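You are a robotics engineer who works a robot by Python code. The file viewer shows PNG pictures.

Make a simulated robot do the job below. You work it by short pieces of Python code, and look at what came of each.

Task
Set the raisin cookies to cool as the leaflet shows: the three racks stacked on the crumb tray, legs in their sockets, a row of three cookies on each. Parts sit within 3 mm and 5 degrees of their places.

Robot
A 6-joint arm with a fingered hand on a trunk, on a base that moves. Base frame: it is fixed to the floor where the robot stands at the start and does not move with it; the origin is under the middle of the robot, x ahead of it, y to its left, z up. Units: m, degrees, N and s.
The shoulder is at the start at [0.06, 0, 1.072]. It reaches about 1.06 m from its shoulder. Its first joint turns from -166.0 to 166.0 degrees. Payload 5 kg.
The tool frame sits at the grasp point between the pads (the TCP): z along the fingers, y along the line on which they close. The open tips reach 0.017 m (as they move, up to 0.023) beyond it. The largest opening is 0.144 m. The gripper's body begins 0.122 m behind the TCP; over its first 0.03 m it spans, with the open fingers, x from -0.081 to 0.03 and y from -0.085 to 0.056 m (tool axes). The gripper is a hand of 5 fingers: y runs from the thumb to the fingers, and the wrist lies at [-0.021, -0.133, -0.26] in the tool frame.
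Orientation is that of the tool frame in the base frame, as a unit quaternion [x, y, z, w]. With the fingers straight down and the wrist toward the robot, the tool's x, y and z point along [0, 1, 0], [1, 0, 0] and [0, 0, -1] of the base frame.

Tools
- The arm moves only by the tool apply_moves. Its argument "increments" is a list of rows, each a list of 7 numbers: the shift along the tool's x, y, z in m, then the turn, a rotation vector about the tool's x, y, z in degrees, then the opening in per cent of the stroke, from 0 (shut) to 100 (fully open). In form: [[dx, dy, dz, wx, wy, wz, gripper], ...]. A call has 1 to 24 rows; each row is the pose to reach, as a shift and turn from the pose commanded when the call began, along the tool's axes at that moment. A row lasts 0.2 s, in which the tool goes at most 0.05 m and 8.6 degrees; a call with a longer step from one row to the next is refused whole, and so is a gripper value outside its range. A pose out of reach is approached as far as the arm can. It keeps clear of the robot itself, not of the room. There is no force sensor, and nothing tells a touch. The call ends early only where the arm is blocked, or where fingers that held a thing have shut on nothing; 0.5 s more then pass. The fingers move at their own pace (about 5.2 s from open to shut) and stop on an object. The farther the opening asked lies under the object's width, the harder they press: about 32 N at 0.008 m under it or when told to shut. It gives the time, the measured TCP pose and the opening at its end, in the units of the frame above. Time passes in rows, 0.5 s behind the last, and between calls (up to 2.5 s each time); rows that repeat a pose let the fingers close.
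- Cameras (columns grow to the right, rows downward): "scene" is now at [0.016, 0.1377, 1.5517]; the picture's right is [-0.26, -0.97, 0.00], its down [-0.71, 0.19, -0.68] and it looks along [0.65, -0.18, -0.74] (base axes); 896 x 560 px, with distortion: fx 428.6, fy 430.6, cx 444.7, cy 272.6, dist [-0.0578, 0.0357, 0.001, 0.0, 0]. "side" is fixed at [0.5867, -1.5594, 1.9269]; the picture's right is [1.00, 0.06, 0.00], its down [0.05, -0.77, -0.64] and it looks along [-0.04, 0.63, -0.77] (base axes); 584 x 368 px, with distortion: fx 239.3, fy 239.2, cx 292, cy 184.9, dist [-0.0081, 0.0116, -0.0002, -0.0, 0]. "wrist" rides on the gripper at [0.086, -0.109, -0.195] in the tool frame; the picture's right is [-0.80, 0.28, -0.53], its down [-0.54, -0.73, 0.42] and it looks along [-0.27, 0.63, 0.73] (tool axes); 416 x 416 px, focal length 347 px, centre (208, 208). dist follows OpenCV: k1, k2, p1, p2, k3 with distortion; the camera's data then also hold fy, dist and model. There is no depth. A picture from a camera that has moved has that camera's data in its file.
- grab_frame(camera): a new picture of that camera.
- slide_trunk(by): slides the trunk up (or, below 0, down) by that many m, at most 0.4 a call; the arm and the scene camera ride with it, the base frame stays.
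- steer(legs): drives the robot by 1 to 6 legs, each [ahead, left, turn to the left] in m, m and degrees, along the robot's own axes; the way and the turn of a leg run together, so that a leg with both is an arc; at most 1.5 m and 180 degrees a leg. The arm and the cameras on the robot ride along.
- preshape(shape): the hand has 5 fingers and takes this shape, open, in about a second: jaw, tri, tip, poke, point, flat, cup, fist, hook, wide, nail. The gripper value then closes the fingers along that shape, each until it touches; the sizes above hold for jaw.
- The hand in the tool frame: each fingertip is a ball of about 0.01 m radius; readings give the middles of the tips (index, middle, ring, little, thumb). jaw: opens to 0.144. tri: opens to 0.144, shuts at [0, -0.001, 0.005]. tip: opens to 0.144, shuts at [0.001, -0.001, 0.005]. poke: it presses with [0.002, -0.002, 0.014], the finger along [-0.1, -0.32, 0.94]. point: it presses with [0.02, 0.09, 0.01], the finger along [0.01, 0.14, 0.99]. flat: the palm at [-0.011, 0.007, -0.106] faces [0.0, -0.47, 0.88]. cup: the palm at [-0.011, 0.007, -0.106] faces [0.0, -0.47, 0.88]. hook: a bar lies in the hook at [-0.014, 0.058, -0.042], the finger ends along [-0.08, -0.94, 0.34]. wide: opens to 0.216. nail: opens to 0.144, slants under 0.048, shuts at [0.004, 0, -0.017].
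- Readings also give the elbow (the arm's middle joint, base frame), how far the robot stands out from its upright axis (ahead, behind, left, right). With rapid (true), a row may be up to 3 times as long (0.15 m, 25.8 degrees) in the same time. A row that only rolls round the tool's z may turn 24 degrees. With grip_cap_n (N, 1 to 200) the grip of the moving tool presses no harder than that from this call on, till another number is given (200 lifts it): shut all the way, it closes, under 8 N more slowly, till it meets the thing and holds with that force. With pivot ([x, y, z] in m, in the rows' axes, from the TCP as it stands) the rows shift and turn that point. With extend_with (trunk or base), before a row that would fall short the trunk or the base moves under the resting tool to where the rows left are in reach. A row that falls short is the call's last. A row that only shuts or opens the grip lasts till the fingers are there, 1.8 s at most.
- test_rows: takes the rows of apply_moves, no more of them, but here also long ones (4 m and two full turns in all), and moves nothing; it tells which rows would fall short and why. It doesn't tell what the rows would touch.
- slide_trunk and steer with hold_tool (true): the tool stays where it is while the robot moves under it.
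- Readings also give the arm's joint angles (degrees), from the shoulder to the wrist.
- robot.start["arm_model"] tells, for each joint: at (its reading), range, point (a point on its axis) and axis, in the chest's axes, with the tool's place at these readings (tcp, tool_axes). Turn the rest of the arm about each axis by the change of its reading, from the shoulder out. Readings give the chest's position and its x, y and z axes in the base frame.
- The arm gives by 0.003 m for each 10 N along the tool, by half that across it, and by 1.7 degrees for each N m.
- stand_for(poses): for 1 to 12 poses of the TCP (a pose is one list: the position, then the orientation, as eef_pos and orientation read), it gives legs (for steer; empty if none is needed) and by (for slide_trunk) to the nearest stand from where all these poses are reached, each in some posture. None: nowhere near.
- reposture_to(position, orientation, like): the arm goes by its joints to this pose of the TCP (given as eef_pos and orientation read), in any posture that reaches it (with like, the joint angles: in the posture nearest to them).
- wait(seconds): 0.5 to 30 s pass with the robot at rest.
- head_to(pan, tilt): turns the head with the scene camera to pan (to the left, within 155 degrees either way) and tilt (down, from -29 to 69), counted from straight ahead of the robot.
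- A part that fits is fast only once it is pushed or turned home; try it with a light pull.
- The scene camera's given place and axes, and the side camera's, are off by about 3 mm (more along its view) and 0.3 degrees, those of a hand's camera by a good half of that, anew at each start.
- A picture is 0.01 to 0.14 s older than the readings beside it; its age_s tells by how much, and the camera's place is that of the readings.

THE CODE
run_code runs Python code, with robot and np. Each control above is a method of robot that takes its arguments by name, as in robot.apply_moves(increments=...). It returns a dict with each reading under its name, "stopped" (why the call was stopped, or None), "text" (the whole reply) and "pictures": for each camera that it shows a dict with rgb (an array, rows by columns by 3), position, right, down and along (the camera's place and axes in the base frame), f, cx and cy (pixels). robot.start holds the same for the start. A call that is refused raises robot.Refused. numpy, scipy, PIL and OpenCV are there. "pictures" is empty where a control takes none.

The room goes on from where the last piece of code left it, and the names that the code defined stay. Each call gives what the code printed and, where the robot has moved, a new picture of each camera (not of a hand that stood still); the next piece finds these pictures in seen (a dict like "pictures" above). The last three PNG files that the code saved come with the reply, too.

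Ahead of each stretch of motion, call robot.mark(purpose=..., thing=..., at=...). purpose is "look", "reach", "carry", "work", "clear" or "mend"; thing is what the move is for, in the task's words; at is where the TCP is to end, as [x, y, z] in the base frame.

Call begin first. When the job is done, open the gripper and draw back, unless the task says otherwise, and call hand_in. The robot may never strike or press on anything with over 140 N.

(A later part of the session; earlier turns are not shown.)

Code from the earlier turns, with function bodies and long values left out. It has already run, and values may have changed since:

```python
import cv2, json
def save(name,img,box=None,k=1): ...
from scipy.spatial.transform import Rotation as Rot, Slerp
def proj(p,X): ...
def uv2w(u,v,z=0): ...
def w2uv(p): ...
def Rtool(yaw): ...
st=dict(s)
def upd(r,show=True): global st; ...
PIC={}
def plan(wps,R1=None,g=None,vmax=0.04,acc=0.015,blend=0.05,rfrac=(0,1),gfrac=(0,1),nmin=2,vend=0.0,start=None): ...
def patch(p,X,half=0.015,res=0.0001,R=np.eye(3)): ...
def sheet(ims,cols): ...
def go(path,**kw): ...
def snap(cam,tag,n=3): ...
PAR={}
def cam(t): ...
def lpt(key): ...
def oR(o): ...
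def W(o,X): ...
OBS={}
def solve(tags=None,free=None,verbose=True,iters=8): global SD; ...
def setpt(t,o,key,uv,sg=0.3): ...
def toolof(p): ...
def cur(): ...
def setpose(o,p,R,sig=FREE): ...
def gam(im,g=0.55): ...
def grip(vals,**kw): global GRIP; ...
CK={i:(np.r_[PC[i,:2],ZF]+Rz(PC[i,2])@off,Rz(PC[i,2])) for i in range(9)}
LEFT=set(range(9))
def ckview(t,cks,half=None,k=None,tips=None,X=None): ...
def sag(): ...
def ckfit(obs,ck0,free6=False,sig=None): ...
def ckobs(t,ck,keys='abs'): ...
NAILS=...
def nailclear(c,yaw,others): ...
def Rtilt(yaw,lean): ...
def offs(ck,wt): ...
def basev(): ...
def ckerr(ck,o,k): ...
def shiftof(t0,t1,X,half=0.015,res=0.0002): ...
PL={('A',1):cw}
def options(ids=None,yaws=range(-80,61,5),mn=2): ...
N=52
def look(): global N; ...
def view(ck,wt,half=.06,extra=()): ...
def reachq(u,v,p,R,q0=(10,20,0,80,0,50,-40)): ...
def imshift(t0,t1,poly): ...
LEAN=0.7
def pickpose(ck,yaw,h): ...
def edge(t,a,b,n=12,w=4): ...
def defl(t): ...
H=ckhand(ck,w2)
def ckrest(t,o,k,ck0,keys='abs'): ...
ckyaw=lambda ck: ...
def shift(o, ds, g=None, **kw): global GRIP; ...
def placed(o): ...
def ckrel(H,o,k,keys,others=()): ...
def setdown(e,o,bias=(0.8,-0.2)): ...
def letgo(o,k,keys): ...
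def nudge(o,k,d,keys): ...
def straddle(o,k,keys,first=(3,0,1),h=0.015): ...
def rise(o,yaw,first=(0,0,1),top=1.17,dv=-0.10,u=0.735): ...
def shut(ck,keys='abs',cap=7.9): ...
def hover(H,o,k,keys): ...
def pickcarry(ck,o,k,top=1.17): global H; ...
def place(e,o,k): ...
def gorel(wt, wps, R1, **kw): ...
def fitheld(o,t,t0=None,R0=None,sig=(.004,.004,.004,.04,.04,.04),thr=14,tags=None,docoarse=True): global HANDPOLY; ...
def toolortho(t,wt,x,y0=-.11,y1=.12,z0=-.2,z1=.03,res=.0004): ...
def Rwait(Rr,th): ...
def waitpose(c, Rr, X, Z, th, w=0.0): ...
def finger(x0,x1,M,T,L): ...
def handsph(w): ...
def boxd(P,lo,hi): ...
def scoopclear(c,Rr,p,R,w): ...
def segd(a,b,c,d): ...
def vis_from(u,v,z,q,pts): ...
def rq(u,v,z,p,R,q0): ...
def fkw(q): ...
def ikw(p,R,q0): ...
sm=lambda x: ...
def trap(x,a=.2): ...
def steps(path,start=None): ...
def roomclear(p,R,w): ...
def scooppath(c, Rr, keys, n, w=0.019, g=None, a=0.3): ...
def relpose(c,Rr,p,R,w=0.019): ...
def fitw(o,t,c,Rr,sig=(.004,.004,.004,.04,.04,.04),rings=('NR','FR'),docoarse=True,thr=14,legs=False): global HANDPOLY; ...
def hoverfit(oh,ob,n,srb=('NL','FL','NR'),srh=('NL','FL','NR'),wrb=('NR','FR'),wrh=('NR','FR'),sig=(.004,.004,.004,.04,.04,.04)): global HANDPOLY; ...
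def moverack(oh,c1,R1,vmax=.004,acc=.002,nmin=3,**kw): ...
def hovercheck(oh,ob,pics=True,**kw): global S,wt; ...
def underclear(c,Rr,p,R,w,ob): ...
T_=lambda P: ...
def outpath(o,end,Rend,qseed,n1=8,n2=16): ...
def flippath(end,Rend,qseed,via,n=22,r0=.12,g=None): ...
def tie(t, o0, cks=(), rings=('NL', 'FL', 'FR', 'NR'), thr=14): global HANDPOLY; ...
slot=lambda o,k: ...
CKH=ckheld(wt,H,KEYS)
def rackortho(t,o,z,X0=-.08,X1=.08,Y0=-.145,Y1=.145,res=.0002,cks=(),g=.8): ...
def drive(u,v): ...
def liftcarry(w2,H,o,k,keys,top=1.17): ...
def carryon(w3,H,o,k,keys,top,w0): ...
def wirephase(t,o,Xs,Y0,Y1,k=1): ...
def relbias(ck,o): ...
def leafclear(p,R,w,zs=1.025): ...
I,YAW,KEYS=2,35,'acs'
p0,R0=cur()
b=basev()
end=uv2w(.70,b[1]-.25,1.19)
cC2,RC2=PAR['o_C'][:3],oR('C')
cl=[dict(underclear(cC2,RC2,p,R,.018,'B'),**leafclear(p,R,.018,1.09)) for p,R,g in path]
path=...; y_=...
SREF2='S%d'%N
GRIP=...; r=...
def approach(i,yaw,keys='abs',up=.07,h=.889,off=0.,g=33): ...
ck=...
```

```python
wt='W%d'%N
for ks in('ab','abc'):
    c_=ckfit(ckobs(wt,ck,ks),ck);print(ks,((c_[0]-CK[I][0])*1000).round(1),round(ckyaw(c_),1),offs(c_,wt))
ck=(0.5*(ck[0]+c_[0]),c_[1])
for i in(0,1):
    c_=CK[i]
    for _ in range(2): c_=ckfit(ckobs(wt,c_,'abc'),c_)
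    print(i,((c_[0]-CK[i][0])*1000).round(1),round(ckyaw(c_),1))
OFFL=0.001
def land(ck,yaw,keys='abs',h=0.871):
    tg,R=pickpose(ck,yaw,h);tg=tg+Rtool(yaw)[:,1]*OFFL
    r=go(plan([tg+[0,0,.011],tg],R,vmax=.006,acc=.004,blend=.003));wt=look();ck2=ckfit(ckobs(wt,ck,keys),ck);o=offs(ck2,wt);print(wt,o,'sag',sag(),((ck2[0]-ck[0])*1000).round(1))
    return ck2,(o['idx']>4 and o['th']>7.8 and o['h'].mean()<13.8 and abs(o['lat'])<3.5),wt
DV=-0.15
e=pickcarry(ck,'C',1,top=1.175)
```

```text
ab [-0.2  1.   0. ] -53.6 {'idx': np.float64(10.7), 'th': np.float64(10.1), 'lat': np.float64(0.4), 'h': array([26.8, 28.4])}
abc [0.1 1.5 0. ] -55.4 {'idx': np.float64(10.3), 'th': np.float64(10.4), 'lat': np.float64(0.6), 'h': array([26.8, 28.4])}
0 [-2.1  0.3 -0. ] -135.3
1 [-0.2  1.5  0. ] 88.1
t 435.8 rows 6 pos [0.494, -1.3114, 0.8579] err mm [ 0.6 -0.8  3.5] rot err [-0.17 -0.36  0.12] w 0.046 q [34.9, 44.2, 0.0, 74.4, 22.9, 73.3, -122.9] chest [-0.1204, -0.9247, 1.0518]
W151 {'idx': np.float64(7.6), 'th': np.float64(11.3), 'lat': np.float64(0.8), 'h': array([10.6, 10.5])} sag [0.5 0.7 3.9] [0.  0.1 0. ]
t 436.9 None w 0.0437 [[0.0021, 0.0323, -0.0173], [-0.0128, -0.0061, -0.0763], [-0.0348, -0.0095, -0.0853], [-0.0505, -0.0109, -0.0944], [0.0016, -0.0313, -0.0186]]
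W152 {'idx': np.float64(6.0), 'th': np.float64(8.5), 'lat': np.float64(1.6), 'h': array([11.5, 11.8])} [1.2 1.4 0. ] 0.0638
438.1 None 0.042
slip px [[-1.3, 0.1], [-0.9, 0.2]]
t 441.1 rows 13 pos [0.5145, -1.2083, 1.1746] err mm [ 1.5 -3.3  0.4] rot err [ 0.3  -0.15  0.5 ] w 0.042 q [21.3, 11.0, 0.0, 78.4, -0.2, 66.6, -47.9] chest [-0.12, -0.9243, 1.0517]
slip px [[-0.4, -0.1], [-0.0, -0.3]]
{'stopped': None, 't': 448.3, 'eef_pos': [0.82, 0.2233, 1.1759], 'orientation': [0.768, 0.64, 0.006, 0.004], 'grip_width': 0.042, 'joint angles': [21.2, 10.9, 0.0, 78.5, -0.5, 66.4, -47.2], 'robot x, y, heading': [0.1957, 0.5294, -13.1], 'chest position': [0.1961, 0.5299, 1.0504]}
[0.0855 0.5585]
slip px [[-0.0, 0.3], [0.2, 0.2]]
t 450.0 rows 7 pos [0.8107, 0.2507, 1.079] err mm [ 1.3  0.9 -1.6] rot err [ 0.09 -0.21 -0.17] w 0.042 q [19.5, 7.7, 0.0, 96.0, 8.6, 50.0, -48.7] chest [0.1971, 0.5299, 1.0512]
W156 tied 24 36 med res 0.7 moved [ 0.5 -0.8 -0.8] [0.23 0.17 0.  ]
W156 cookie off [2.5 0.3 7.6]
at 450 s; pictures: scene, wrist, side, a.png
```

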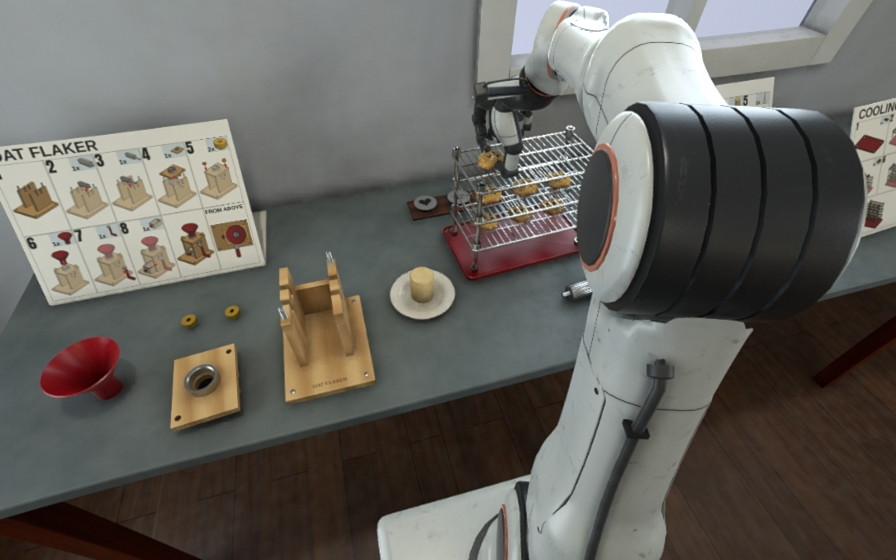

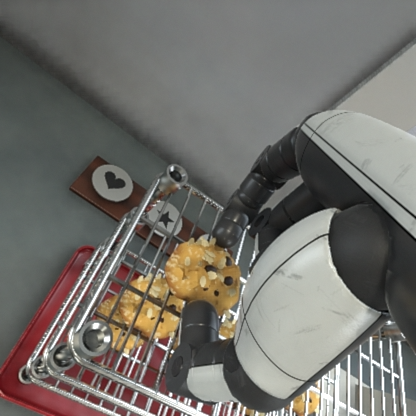

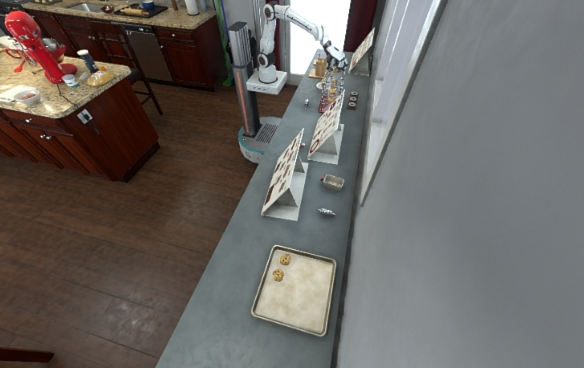

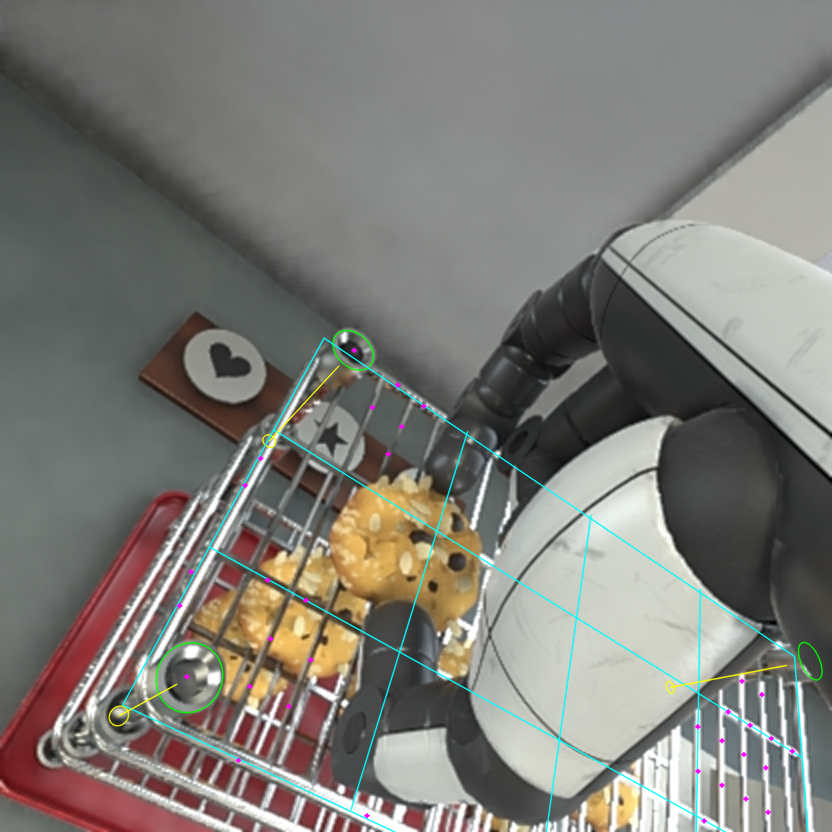

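```python
for t in(SREF2,'S%d'%N): print(t,'A',wirephase(t,'A',np.linspace(-.066,-.035,12),-.03,.10),'C',wirephase(t,'C',np.linspace(.04,.066,12),-.10,.02))
def place(e,o,k,by=-0.3):
    b=(relbias(CKH,o),by);setdown(e,o,(b[0]-0.2,by));e=ckrel(H,o,k,KEYS)
    if np.hypot(e[0]-b[0],e[1]-by)>1.1 or e[2]>1.5:
        shift(o,[(b[0]-e[0],by-e[1],min(0,-e[2]+0.3))]);e=ckrel(H,o,k,KEYS)
    if np.hypot(e[0]-b[0],e[1]-by)>1.3 or e[2]>1.8: print('CHECK');return e
    return letgo(o,k,KEYS)
print(relbias(CKH,'C'),np.degrees(Rot.from_matrix(CKH[1]).as_euler('xyz')).round(1))
e=place(e,'C',1);print(e)
```

```text
S149 A (np.float64(-0.86), np.float64(30.6)) C (np.float64(-0.54), np.float64(40.9))
S156 A (np.float64(-0.77), np.float64(27.8)) C (np.float64(-0.43), np.float64(28.5))
0.6 [  0.2  -0.2 -99.1]
t 450.9 None 0.042
W157 tied 24 38 med res 0.77 moved [ 1.2 -0.4 -0.6] [0.28 0.06 0.03]
W157 cookie off [ 0.3 -1.1  1.4]
t 452.2 None w 0.0457 [[0.0022, 0.0345, -0.0146], [-0.0115, -0.0031, -0.0837], [-0.0355, -0.0063, -0.093], [-0.0525, -0.008, -0.0998], [0.0025, -0.035, -0.0167]]
W158 tied 21 32 med res 0.88 moved [ 0.8 -0.9 -0.6] [0.23 0.06 0.17]
   cookie 1 [ 1.4 -1.9  0. ] yaw -97.8
{'idx': np.float64(8.3), 'th': np.float64(12.1), 'lat': np.float64(1.2), 'h': array([11.5, 12.3])}
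[ 1.4 -1.9  0. ]
at 452 s; pictures: scene, wrist, side, a.png, b.png
```

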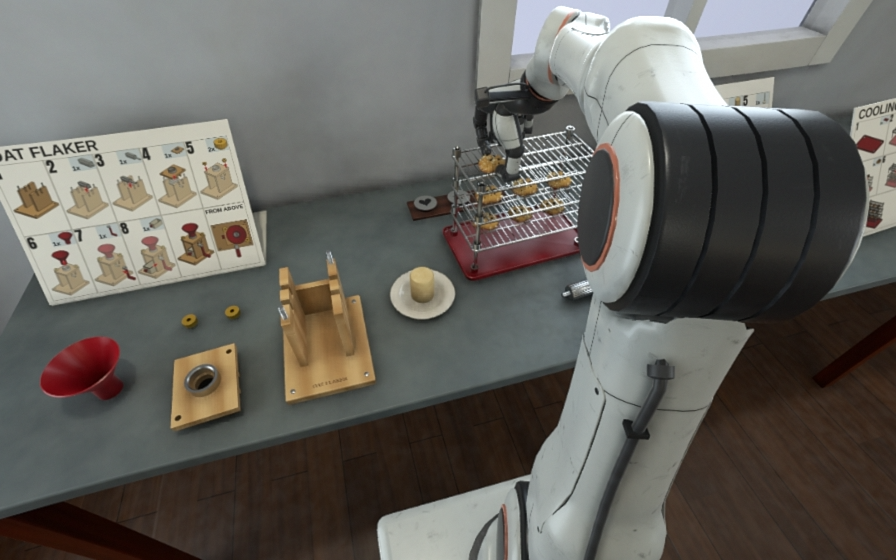

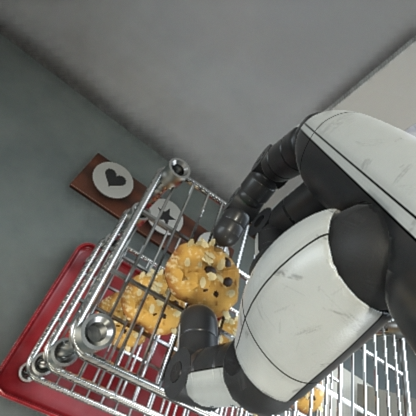

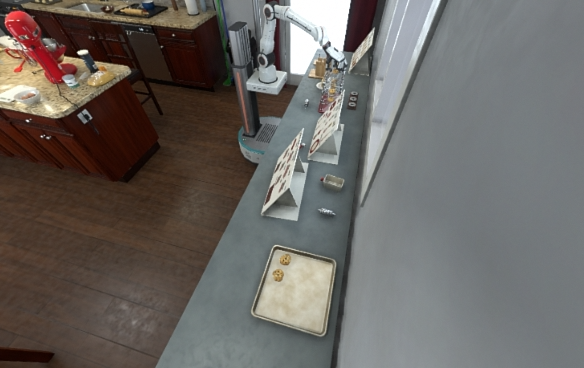

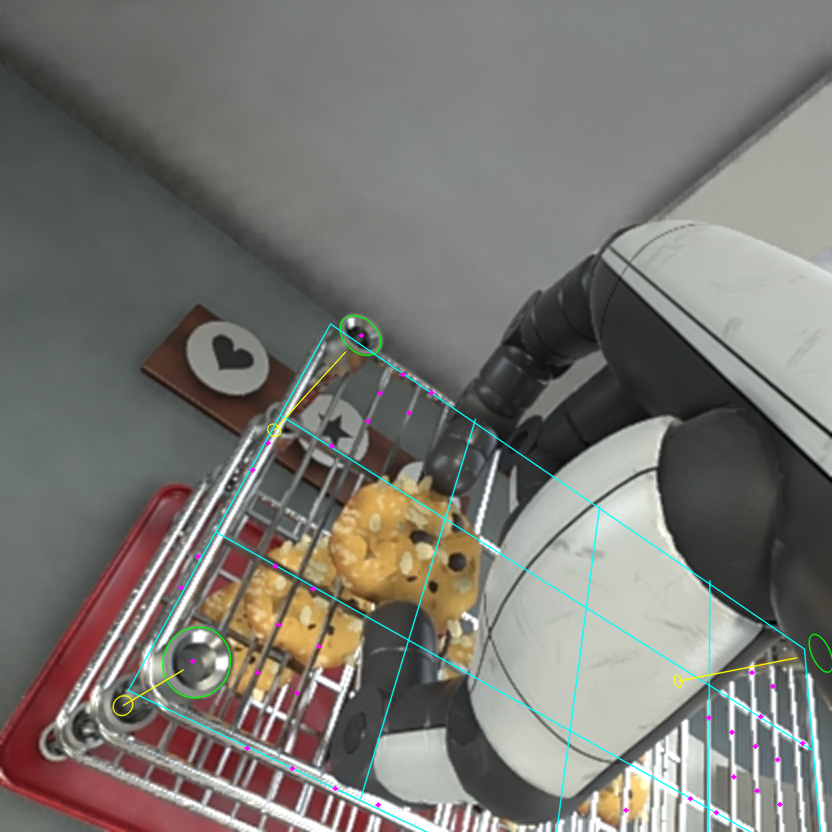

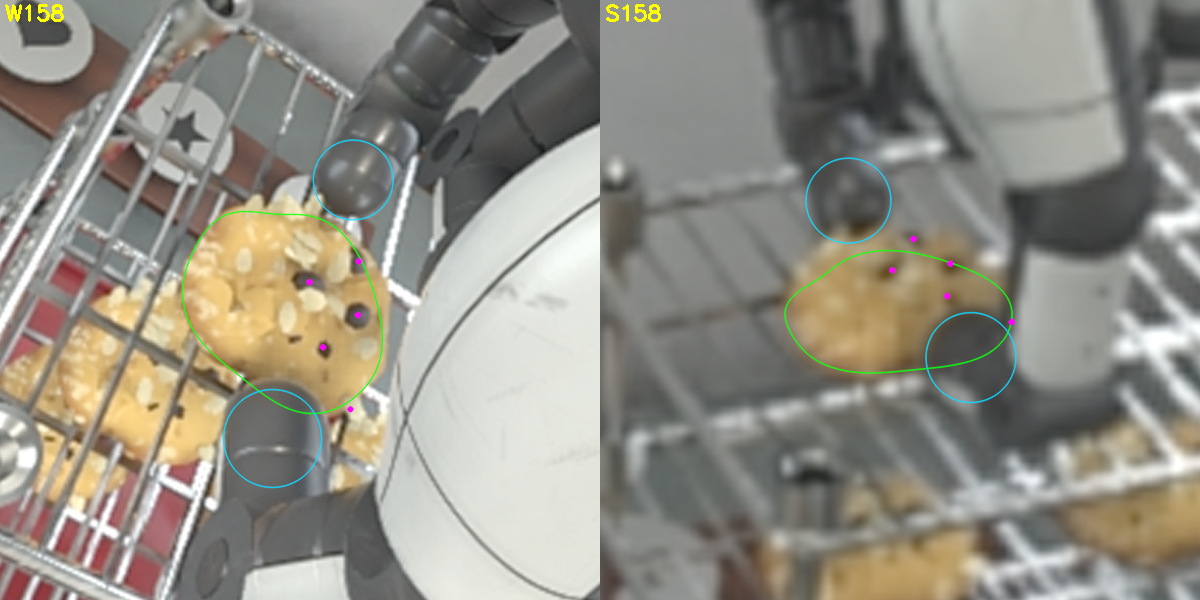

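```python
wt='W%d'%N
save('a.png',np.hstack([rackortho(wt,'C',0,X0=-.05,X1=.05,Y0=0.035,Y1=.135,res=.00015),rackortho('W113','B',0,X0=-.05,X1=.05,Y0=0.035,Y1=.135,res=.00015)]))
save('b.png',rackortho('S%d'%N,'C',0,res=.00025))
```

```text
at 452 s; pictures: a.png, b.png
```

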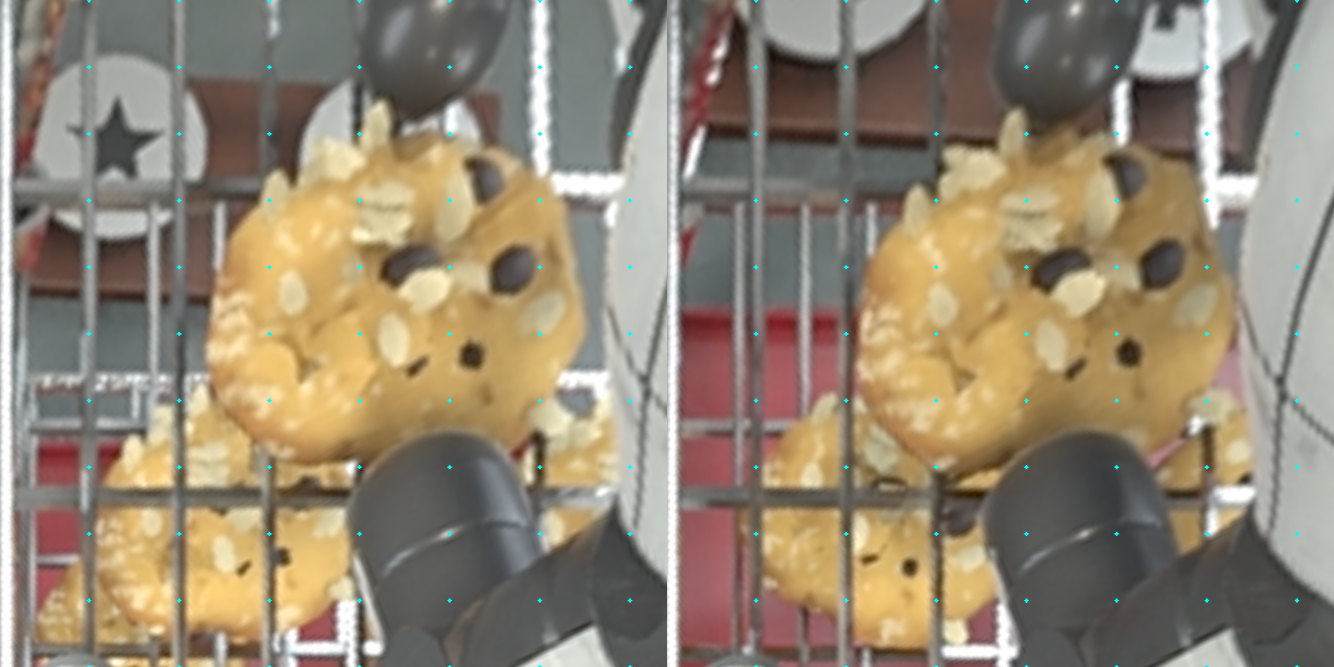

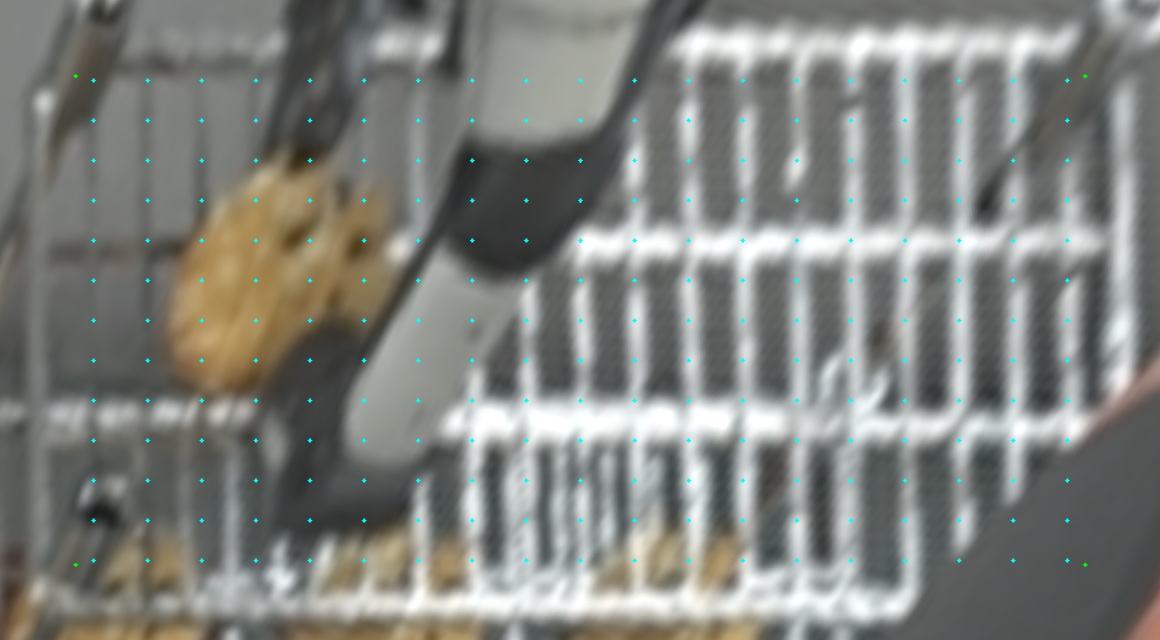

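```python
robot.mark(purpose='mend',thing='raisin cookie',at=(cur()[0]+oR('C')@[-.0007,.0017,0]).tolist())
r=grip([0],grip_cap_n=5);r=shift('C',[(-.4,.9,.2),(-.7,1.7,.2)])
wt=look();tie(wt,'C',list(PL.values()));c_=ckrest(wt,'C',1,PL[('C',1)],'acs');print(offs(c_,wt));save('b.png',sheet(view(c_,wt,.07),2))
```

```text
t 453.3 None w 0.044 [[0.0011, 0.0326, -0.0163], [-0.0115, -0.005, -0.0754], [-0.0353, -0.0099, -0.0851], [-0.0508, -0.0111, -0.0944], [0.0031, -0.0311, -0.0182]]
t 454.2 None 0.0436
W159 tied 12 24 med res 1.35 moved [ 1.9 -4.2 -1.5] [0.24 0.35 1.07]
   cookie 1 [ 2.1 -2.5  0. ] yaw -97.0
{'idx': np.float64(6.0), 'th': np.float64(8.7), 'lat': np.float64(2.6), 'h': array([10.4, 11.6])}
at 454 s; pictures: scene, wrist, side, b.png
```

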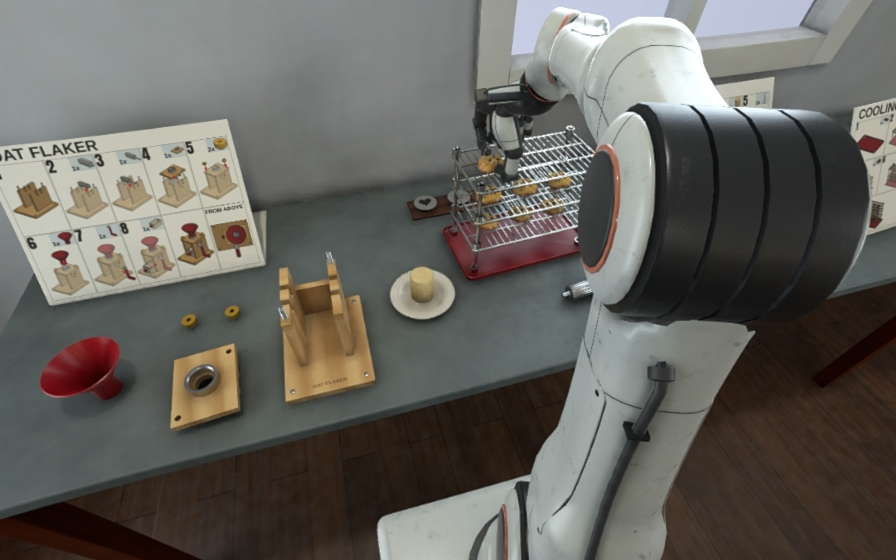

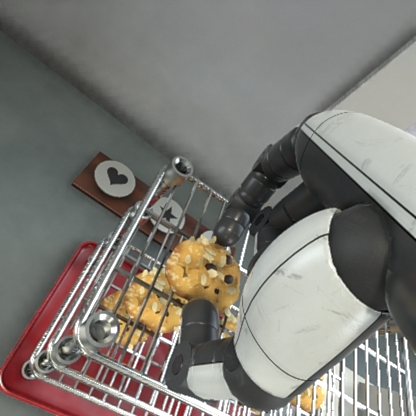

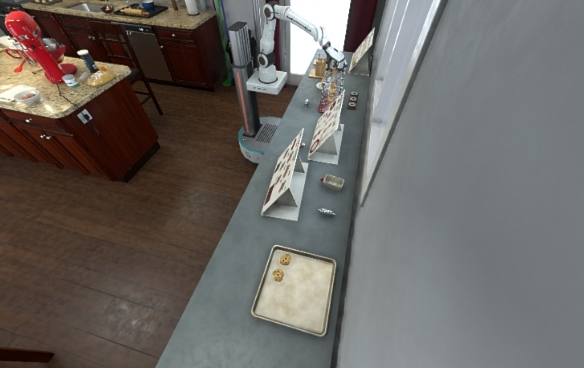

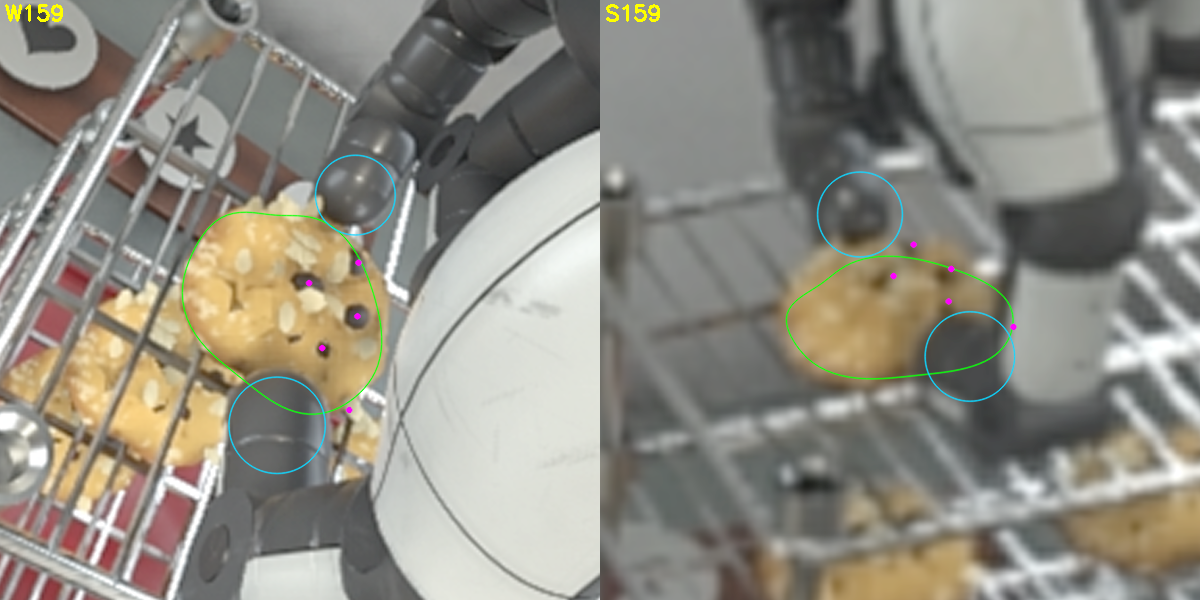

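```python
def retie(t,tref,o0,pts=None,half=.012):
    o='X'+t;setpose(o,PAR['o_'+o0][:3],oR(o0),[.002,.002,.001,.004,.004,.004]);OBS[t]={};res=.0002;out=[]
    for k in pts or('NL','FL'):
        X=W(o0,lpt(('ring',k)));a=patch(cam(tref),X,.0095,res,oR(o0)).astype(np.float32).mean(2);b=patch(cam(t),X,.0155,res,oR(o0)).astype(np.float32).mean(2)
        sc=cv2.matchTemplate(b,a,cv2.TM_CCOEFF_NORMED);i,j=np.unravel_index(sc.argmax(),sc.shape);d=np.array([(sc.shape[0]-1)/2-i,(sc.shape[1]-1)/2-j,0])*res
        setpt(t,o,('ring',k),proj(cam(t),X+oR(o0)@d)[0],.25);out.append(((d[:2]*1000).round(1).tolist(),round(float(sc.max()),2)))
    solve([t],['o_'+o],verbose=False)
    Q=oR(o0)@oR(o).T;d=PAR['o_'+o0][:3]-Q@PAR['o_'+o][:3];p=PIC[t];p['position']=Q@p['position']+d
    for k in('right','down','along','R0'): p[k]=Q@p[k]
    print(t,'retied',out)
snap('wrist',wt);retie(wt,'W158','C');c_=ckrest(wt,'C',1,PL[('C',1)],'acs');print(offs(c_,wt))
save('a.png',np.hstack([rackortho(t,'C',0,X0=-.08,X1=.08,Y0=0.035,Y1=.145,res=.00018) for t in(wt,'W158')]))
print([shiftof('S158','S159',X,h) for X,h in[(slot('C',1)+oR('C')@[0,.012,.004],.012),(W('C',lpt(('ring','NL'))),.012),(W('C',lpt(('ring','FR'))),.012),(W('T',lpt(('sock','NL'))),.02)]])
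```

```text
W159 retied [([-0.6, 1.2], 0.92), ([-0.4, 1.0], 0.92)]
   cookie 1 [ 1.1 -0.4  0. ] yaw -98.0
{'idx': np.float64(5.1), 'th': np.float64(9.5), 'lat': np.float64(1.9), 'h': array([11.9, 12.8])}
[(array([0.01, 1.87], dtype=float32), 0.87), (array([-0.04,  0.19], dtype=float32), 0.96), (array([-0.04, -0.2 ], dtype=float32), 0.98), (array([ 0.15, -0.18], dtype=float32), 0.98)]
at 454 s; pictures: a.png
```

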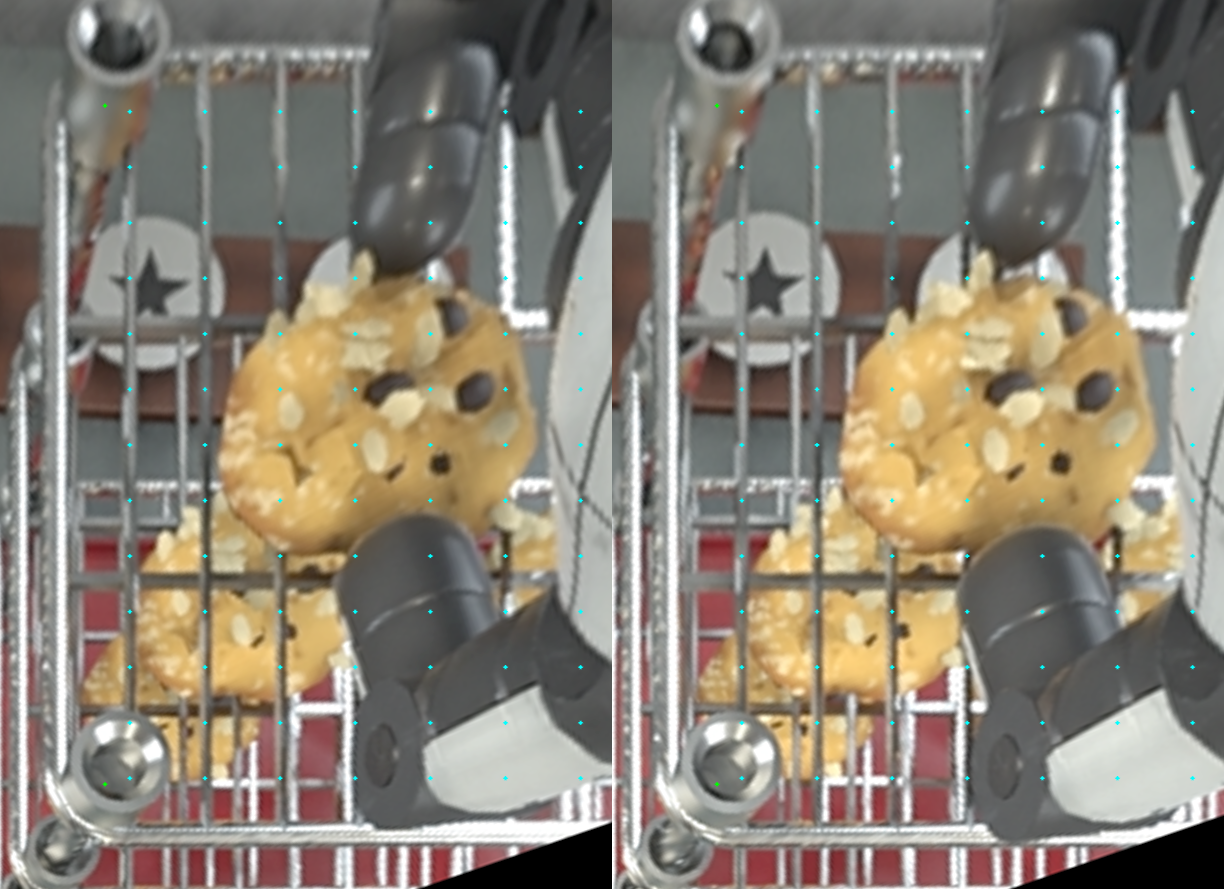

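```python
r=shift('C',[(-1.0,.1,-.1)]);robot.mark(purpose='clear',thing='raisin cookie',at=cur()[0].tolist());r=grip([33],grip_cap_n=10)
wt=look();retie(wt,'W158','C');c_=ckrest(wt,'C',1,c_,'acs');PL[('C',1)]=c_;print(offs(c_,wt));save('b.png',sheet(view(c_,wt,.07),2))
options(yaws=range(-80,61,2),mn=-2)
```

```text
t 454.7 None 0.0436
t 455.4 None w 0.0452 [[0.0022, 0.0345, -0.0154], [-0.0116, -0.0041, -0.0807], [-0.0355, -0.0072, -0.0908], [-0.053, -0.0092, -0.0978], [0.0022, -0.0314, -0.0181]]
W160 retied [([-0.2, 0.2], 0.89), ([0.6, 0.0], 0.91)]
   cookie 1 [-0.7 -0.7  0. ] yaw -97.8
{'idx': np.float64(7.4), 'th': np.float64(9.5), 'lat': np.float64(1.8), 'h': array([12.4, 13.9])}
0 [ 0.752 -1.002] 
1 [ 0.739 -1.079] 36:(-2,10|309) 38:(0,9|311) 40:(2,7|313) 42:(4,6|315)
at 455 s; pictures: scene, wrist, side, b.png
```

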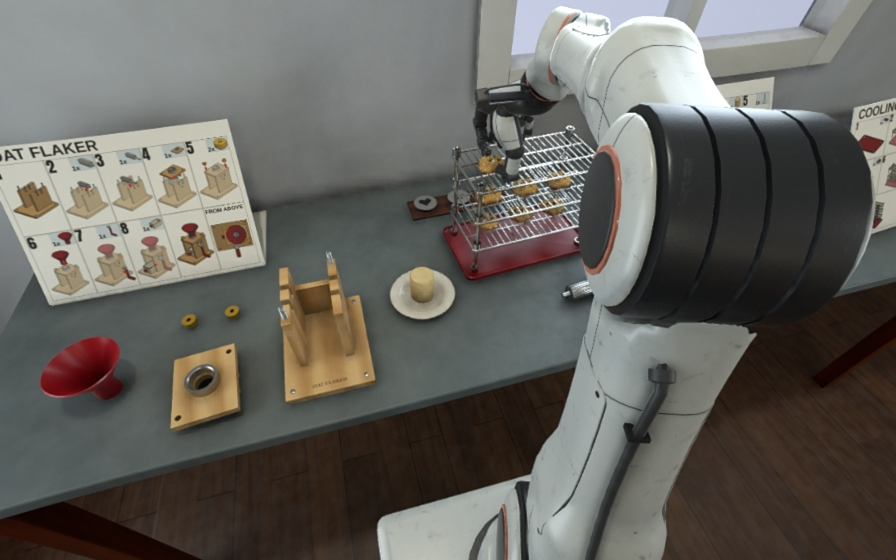

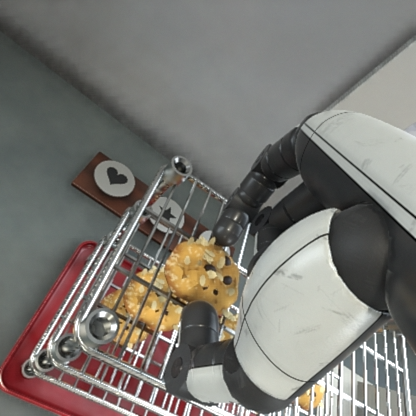

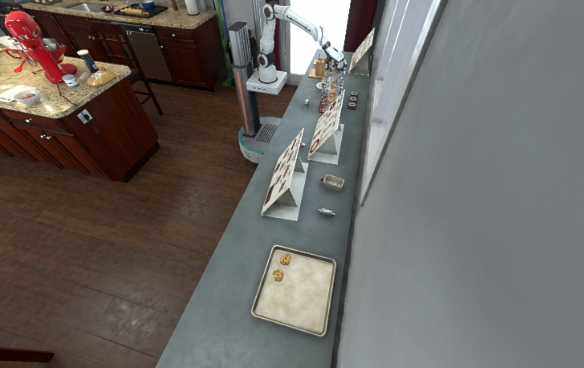

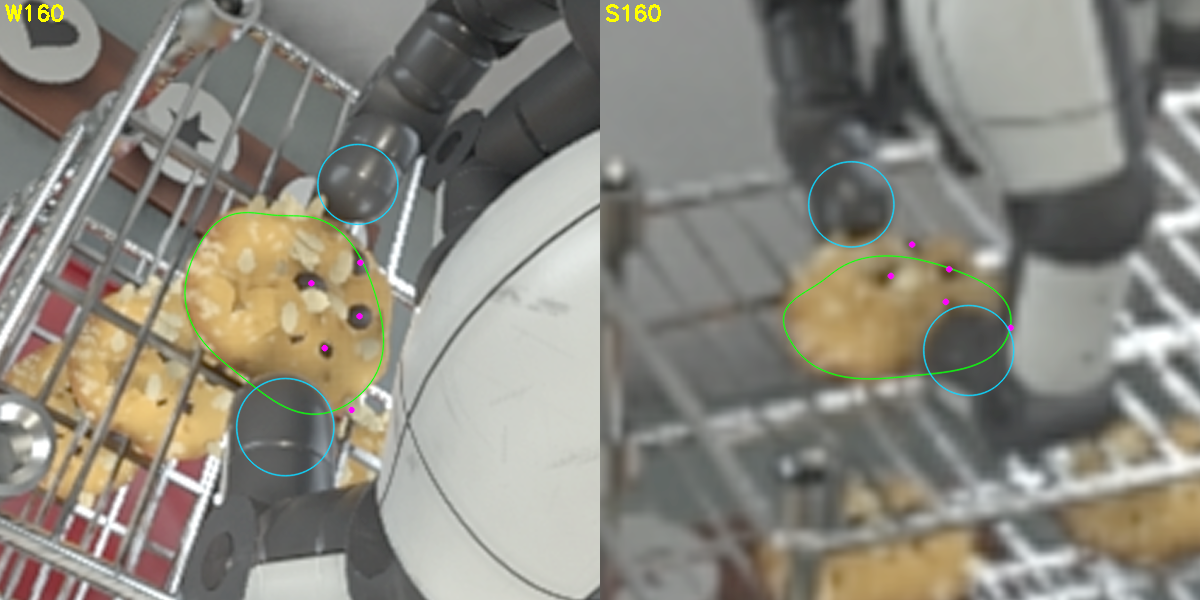

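```python
I,YAW,KEYS=1,40,'abc'
wt=rise('C',YAW,first=(-.4,0,1),top=1.175,u=0.72,dv=-0.15);S='S%d'%N
save('b.png',sheet([gam(ckview(t,[PL[('C',1)]],half=.1),.8) for t in(wt,S)],2))
print([shiftof('S160',S,X,h) for X,h in[(slot('C',1)+oR('C')@[0,.012,.004],.012),(W('C',lpt(('ring','NL'))),.012)]])
```

```text
t 458.7 rows 14 pos [0.7888, 0.256, 1.171] err mm [ 0.7  0.2 -3.4] rot err [-0.02  0.34  0.2 ] w 0.0456 q [26.2, 21.8, 0.0, 64.4, 3.7, 105.1, -112.4] chest [0.1972, 0.5296, 1.0512]
[(array([-0.6 ,  0.79], dtype=float32), 0.59), (array([0.63, 0.09], dtype=float32), 0.62)]
at 459 s; pictures: scene, wrist, side, b.png
```

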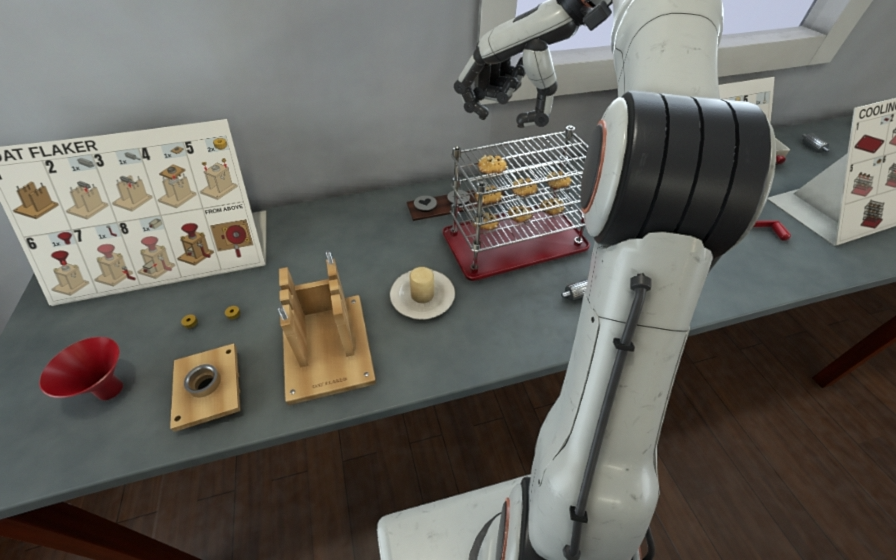

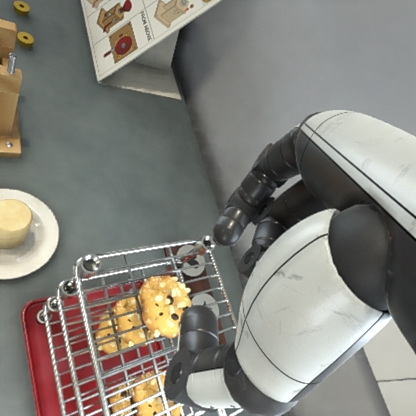

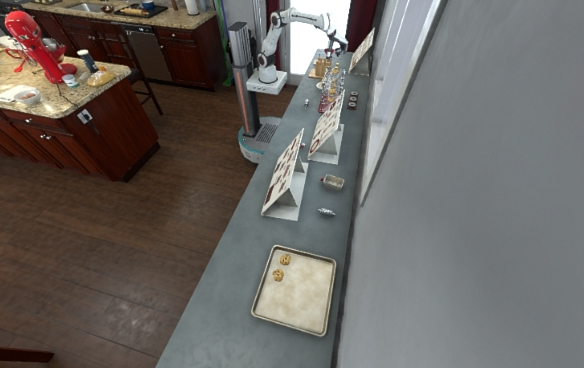

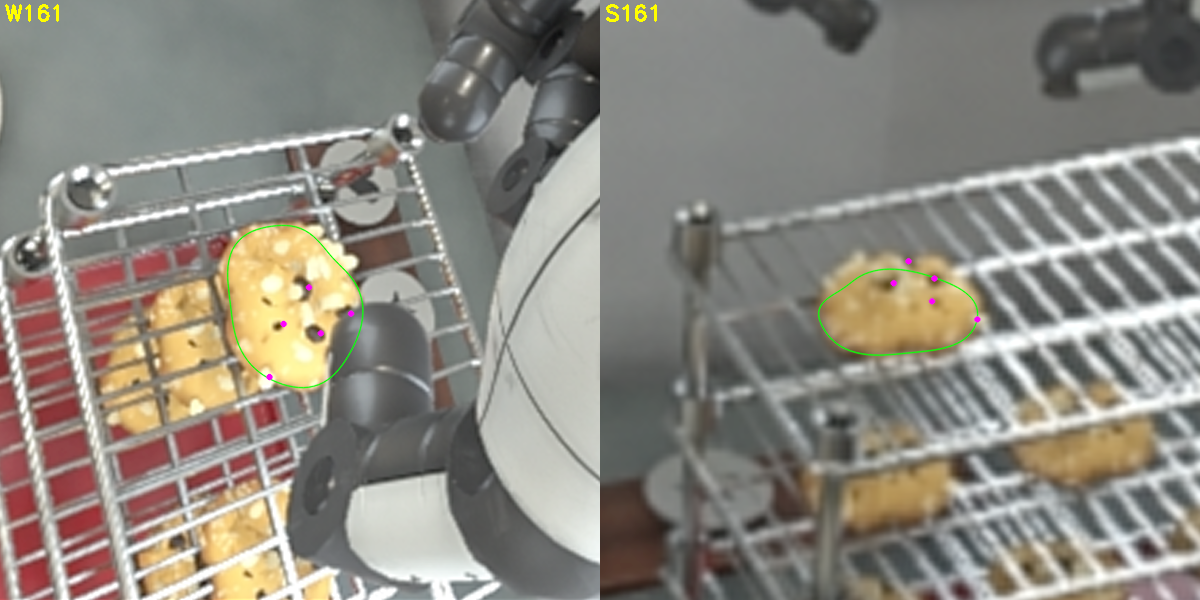

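```python
tie(wt,'C',list(PL.values()));c_=ckrest(wt,'C',1,PL[('C',1)],'acs');save('b.png',rackortho(wt,'C',0,Y0=0.0,res=.0002))
if np.hypot(*ckerr(c_,'C',1)[:2])<2:
    robot.mark(purpose='reach',thing='raisin cookie',at=pickpose(CK[I],YAW,.8697)[0].tolist())
    r=drive(0.06,basev()[1]-1.497);print(basev())
    if not r['stopped']: ck=approach(I,YAW,KEYS,h=.892,off=.001)
```

```text
W161 tied 11 25 med res 0.32 moved [ 0.7 -0.9  0.7] [ 0.25 -0.08 -0.42]
   cookie 1 [-1.5 -0.8  0. ] yaw -96.6
{'stopped': None, 't': 465.9, 'eef_pos': [0.5416, -1.111, 1.1718], 'orientation': [0.38, 0.925, 0.004, -0.001], 'grip_width': 0.0456, 'joint angles': [26.2, 21.8, 0.0, 64.3, 3.7, 105.1, -112.2], 'robot x, y, heading': [-0.0756, -0.8921, -7.6], 'chest position': [-0.0733, -0.8926, 1.0513]}
[ 0.1077 -0.8891]
t 468.8 rows 12 pos [0.5084, -1.2078, 0.8763] err mm [-0.2 -1.6  0.9] rot err [ 0.01 -0.21 -0.09] w 0.0456 q [35.8, 33.6, 0.0, 89.3, 24.6, 71.4, -127.0] chest [-0.0734, -0.893, 1.0513]
W162 [ 0.3  1.4 -0. ] {'idx': np.float64(6.3), 'th': np.float64(13.5), 'lat': np.float64(2.1), 'h': array([30.5, 30.1])}
at 469 s; pictures: scene, wrist, side, b.png, a.png
```

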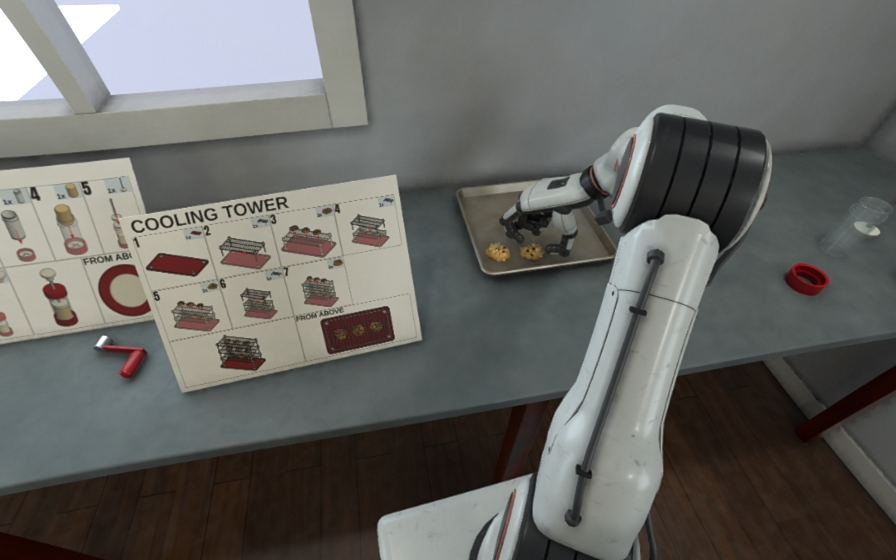

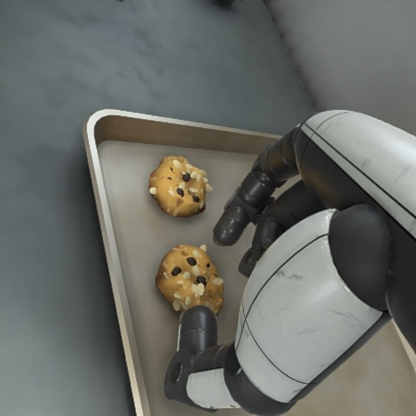

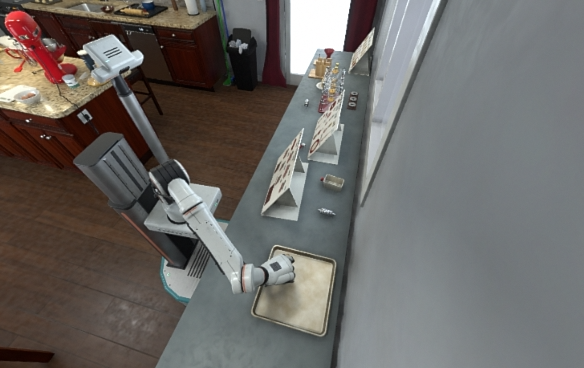

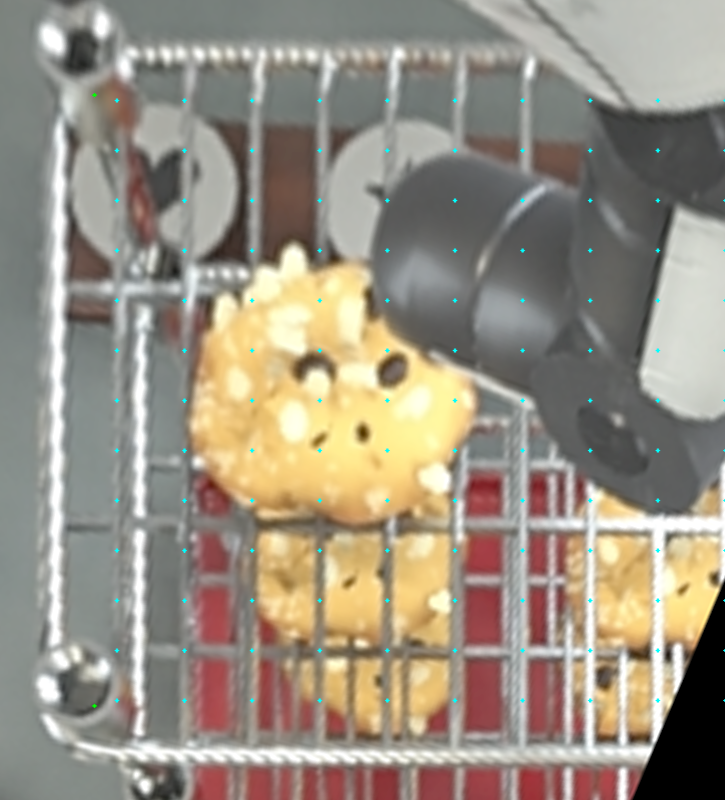

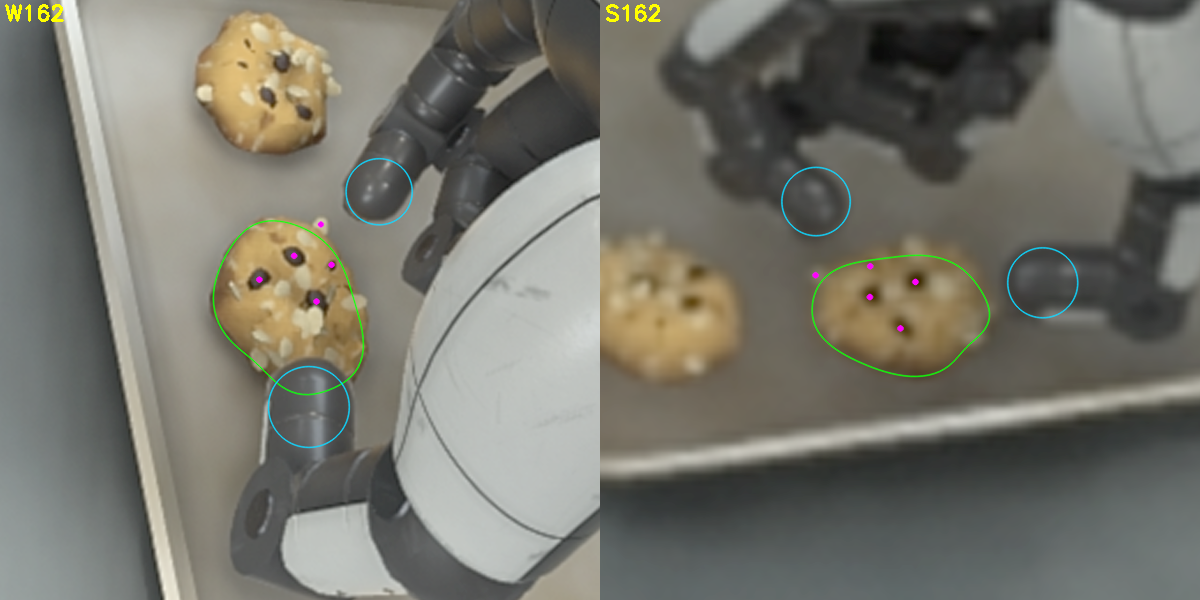

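```python
PL[('C',1)]=c_
OFFL,OFFX=0.0007,-0.0015
def land(ck,yaw,keys='abs',h=0.871):
    tg,R=pickpose(ck,yaw,h);tg=tg+Rtool(yaw)@[OFFX,OFFL,0]
    r=go(plan([tg+[0,0,.011],tg],R,vmax=.006,acc=.004,blend=.003));wt=look();ck2=ckfit(ckobs(wt,ck,keys),ck);o=offs(ck2,wt);print(wt,o,'sag',sag(),((ck2[0]-ck[0])*1000).round(1))
    return ck2,(o['idx']>4 and o['th']>7.8 and o['h'].mean()<13.8 and abs(o['lat']+OFFX*1000)<3.2),wt
DV=-0.12
e=pickcarry(ck,'C',0,top=1.175)
```

```text
t 470.1 rows 6 pos [0.511, -1.206, 0.8568] err mm [ 0.5 -0.3  4.8] rot err [-0.09  0.08 -0.22] w 0.0456 q [35.4, 35.1, 0.0, 89.6, 25.7, 69.4, -127.3] chest [-0.0737, -0.8928, 1.0515]
W163 {'idx': np.float64(8.1), 'th': np.float64(11.5), 'lat': np.float64(1.5), 'h': array([12.3, 11.9])} sag [1.1 0.9 5.1] [ 0.4  0.  -0. ]
t 471.2 None w 0.0442 [[0.0015, 0.0328, -0.0163], [-0.0122, -0.0059, -0.0749], [-0.0351, -0.0103, -0.0859], [-0.0506, -0.011, -0.0942], [0.0019, -0.0304, -0.0184]]
W164 {'idx': np.float64(5.6), 'th': np.float64(8.2), 'lat': np.float64(3.5), 'h': array([11.1, 12.4])} [ 1.8  4.  -0. ] 0.0639
472.5 None 0.0422
slip px [[-1.1, 0.8], [-0.5, 1.0]]
t 475.3 rows 12 pos [0.5294, -1.1359, 1.1718] err mm [ 2.   3.1 -2.2] rot err [-0.09 -0.19 -0.13] w 0.042 q [22.4, 2.8, 0.0, 88.7, -0.8, 62.9, -44.2] chest [-0.0737, -0.8924, 1.0513]
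slip px [[-0.5, -0.4], [-0.2, -1.2]]
{'stopped': None, 't': 482.0, 'eef_pos': [0.7412, 0.1443, 1.1722], 'orientation': [0.779, 0.627, 0.003, 0.006], 'grip_width': 0.0421, 'joint angles': [22.4, 2.8, 0.0, 88.7, -0.8, 62.9, -44.3], 'robot x, y, heading': [0.1559, 0.4256, -11.6], 'chest position': [0.1553, 0.4267, 1.0507]}
[0.0663 0.4492]
slip px [[0.4, 1.8], [0.2, 2.8]]
t 484.2 rows 8 pos [0.7976, 0.1719, 1.0853] err mm [0.8 0.6 3.2] rot err [-0.09  0.03 -0.03] w 0.0423 q [17.0, 9.5, 0.0, 93.0, 4.9, 50.1, -42.9] chest [0.1556, 0.4267, 1.0507]
W168 tied 25 43 med res 0.38 moved [ 0.3 -0.4 -0.1] [-0.15 -0.02  0.03]
W168 cookie off [ 0.4  0.6 13.3]
at 484 s; pictures: scene, wrist, side, a.png
```

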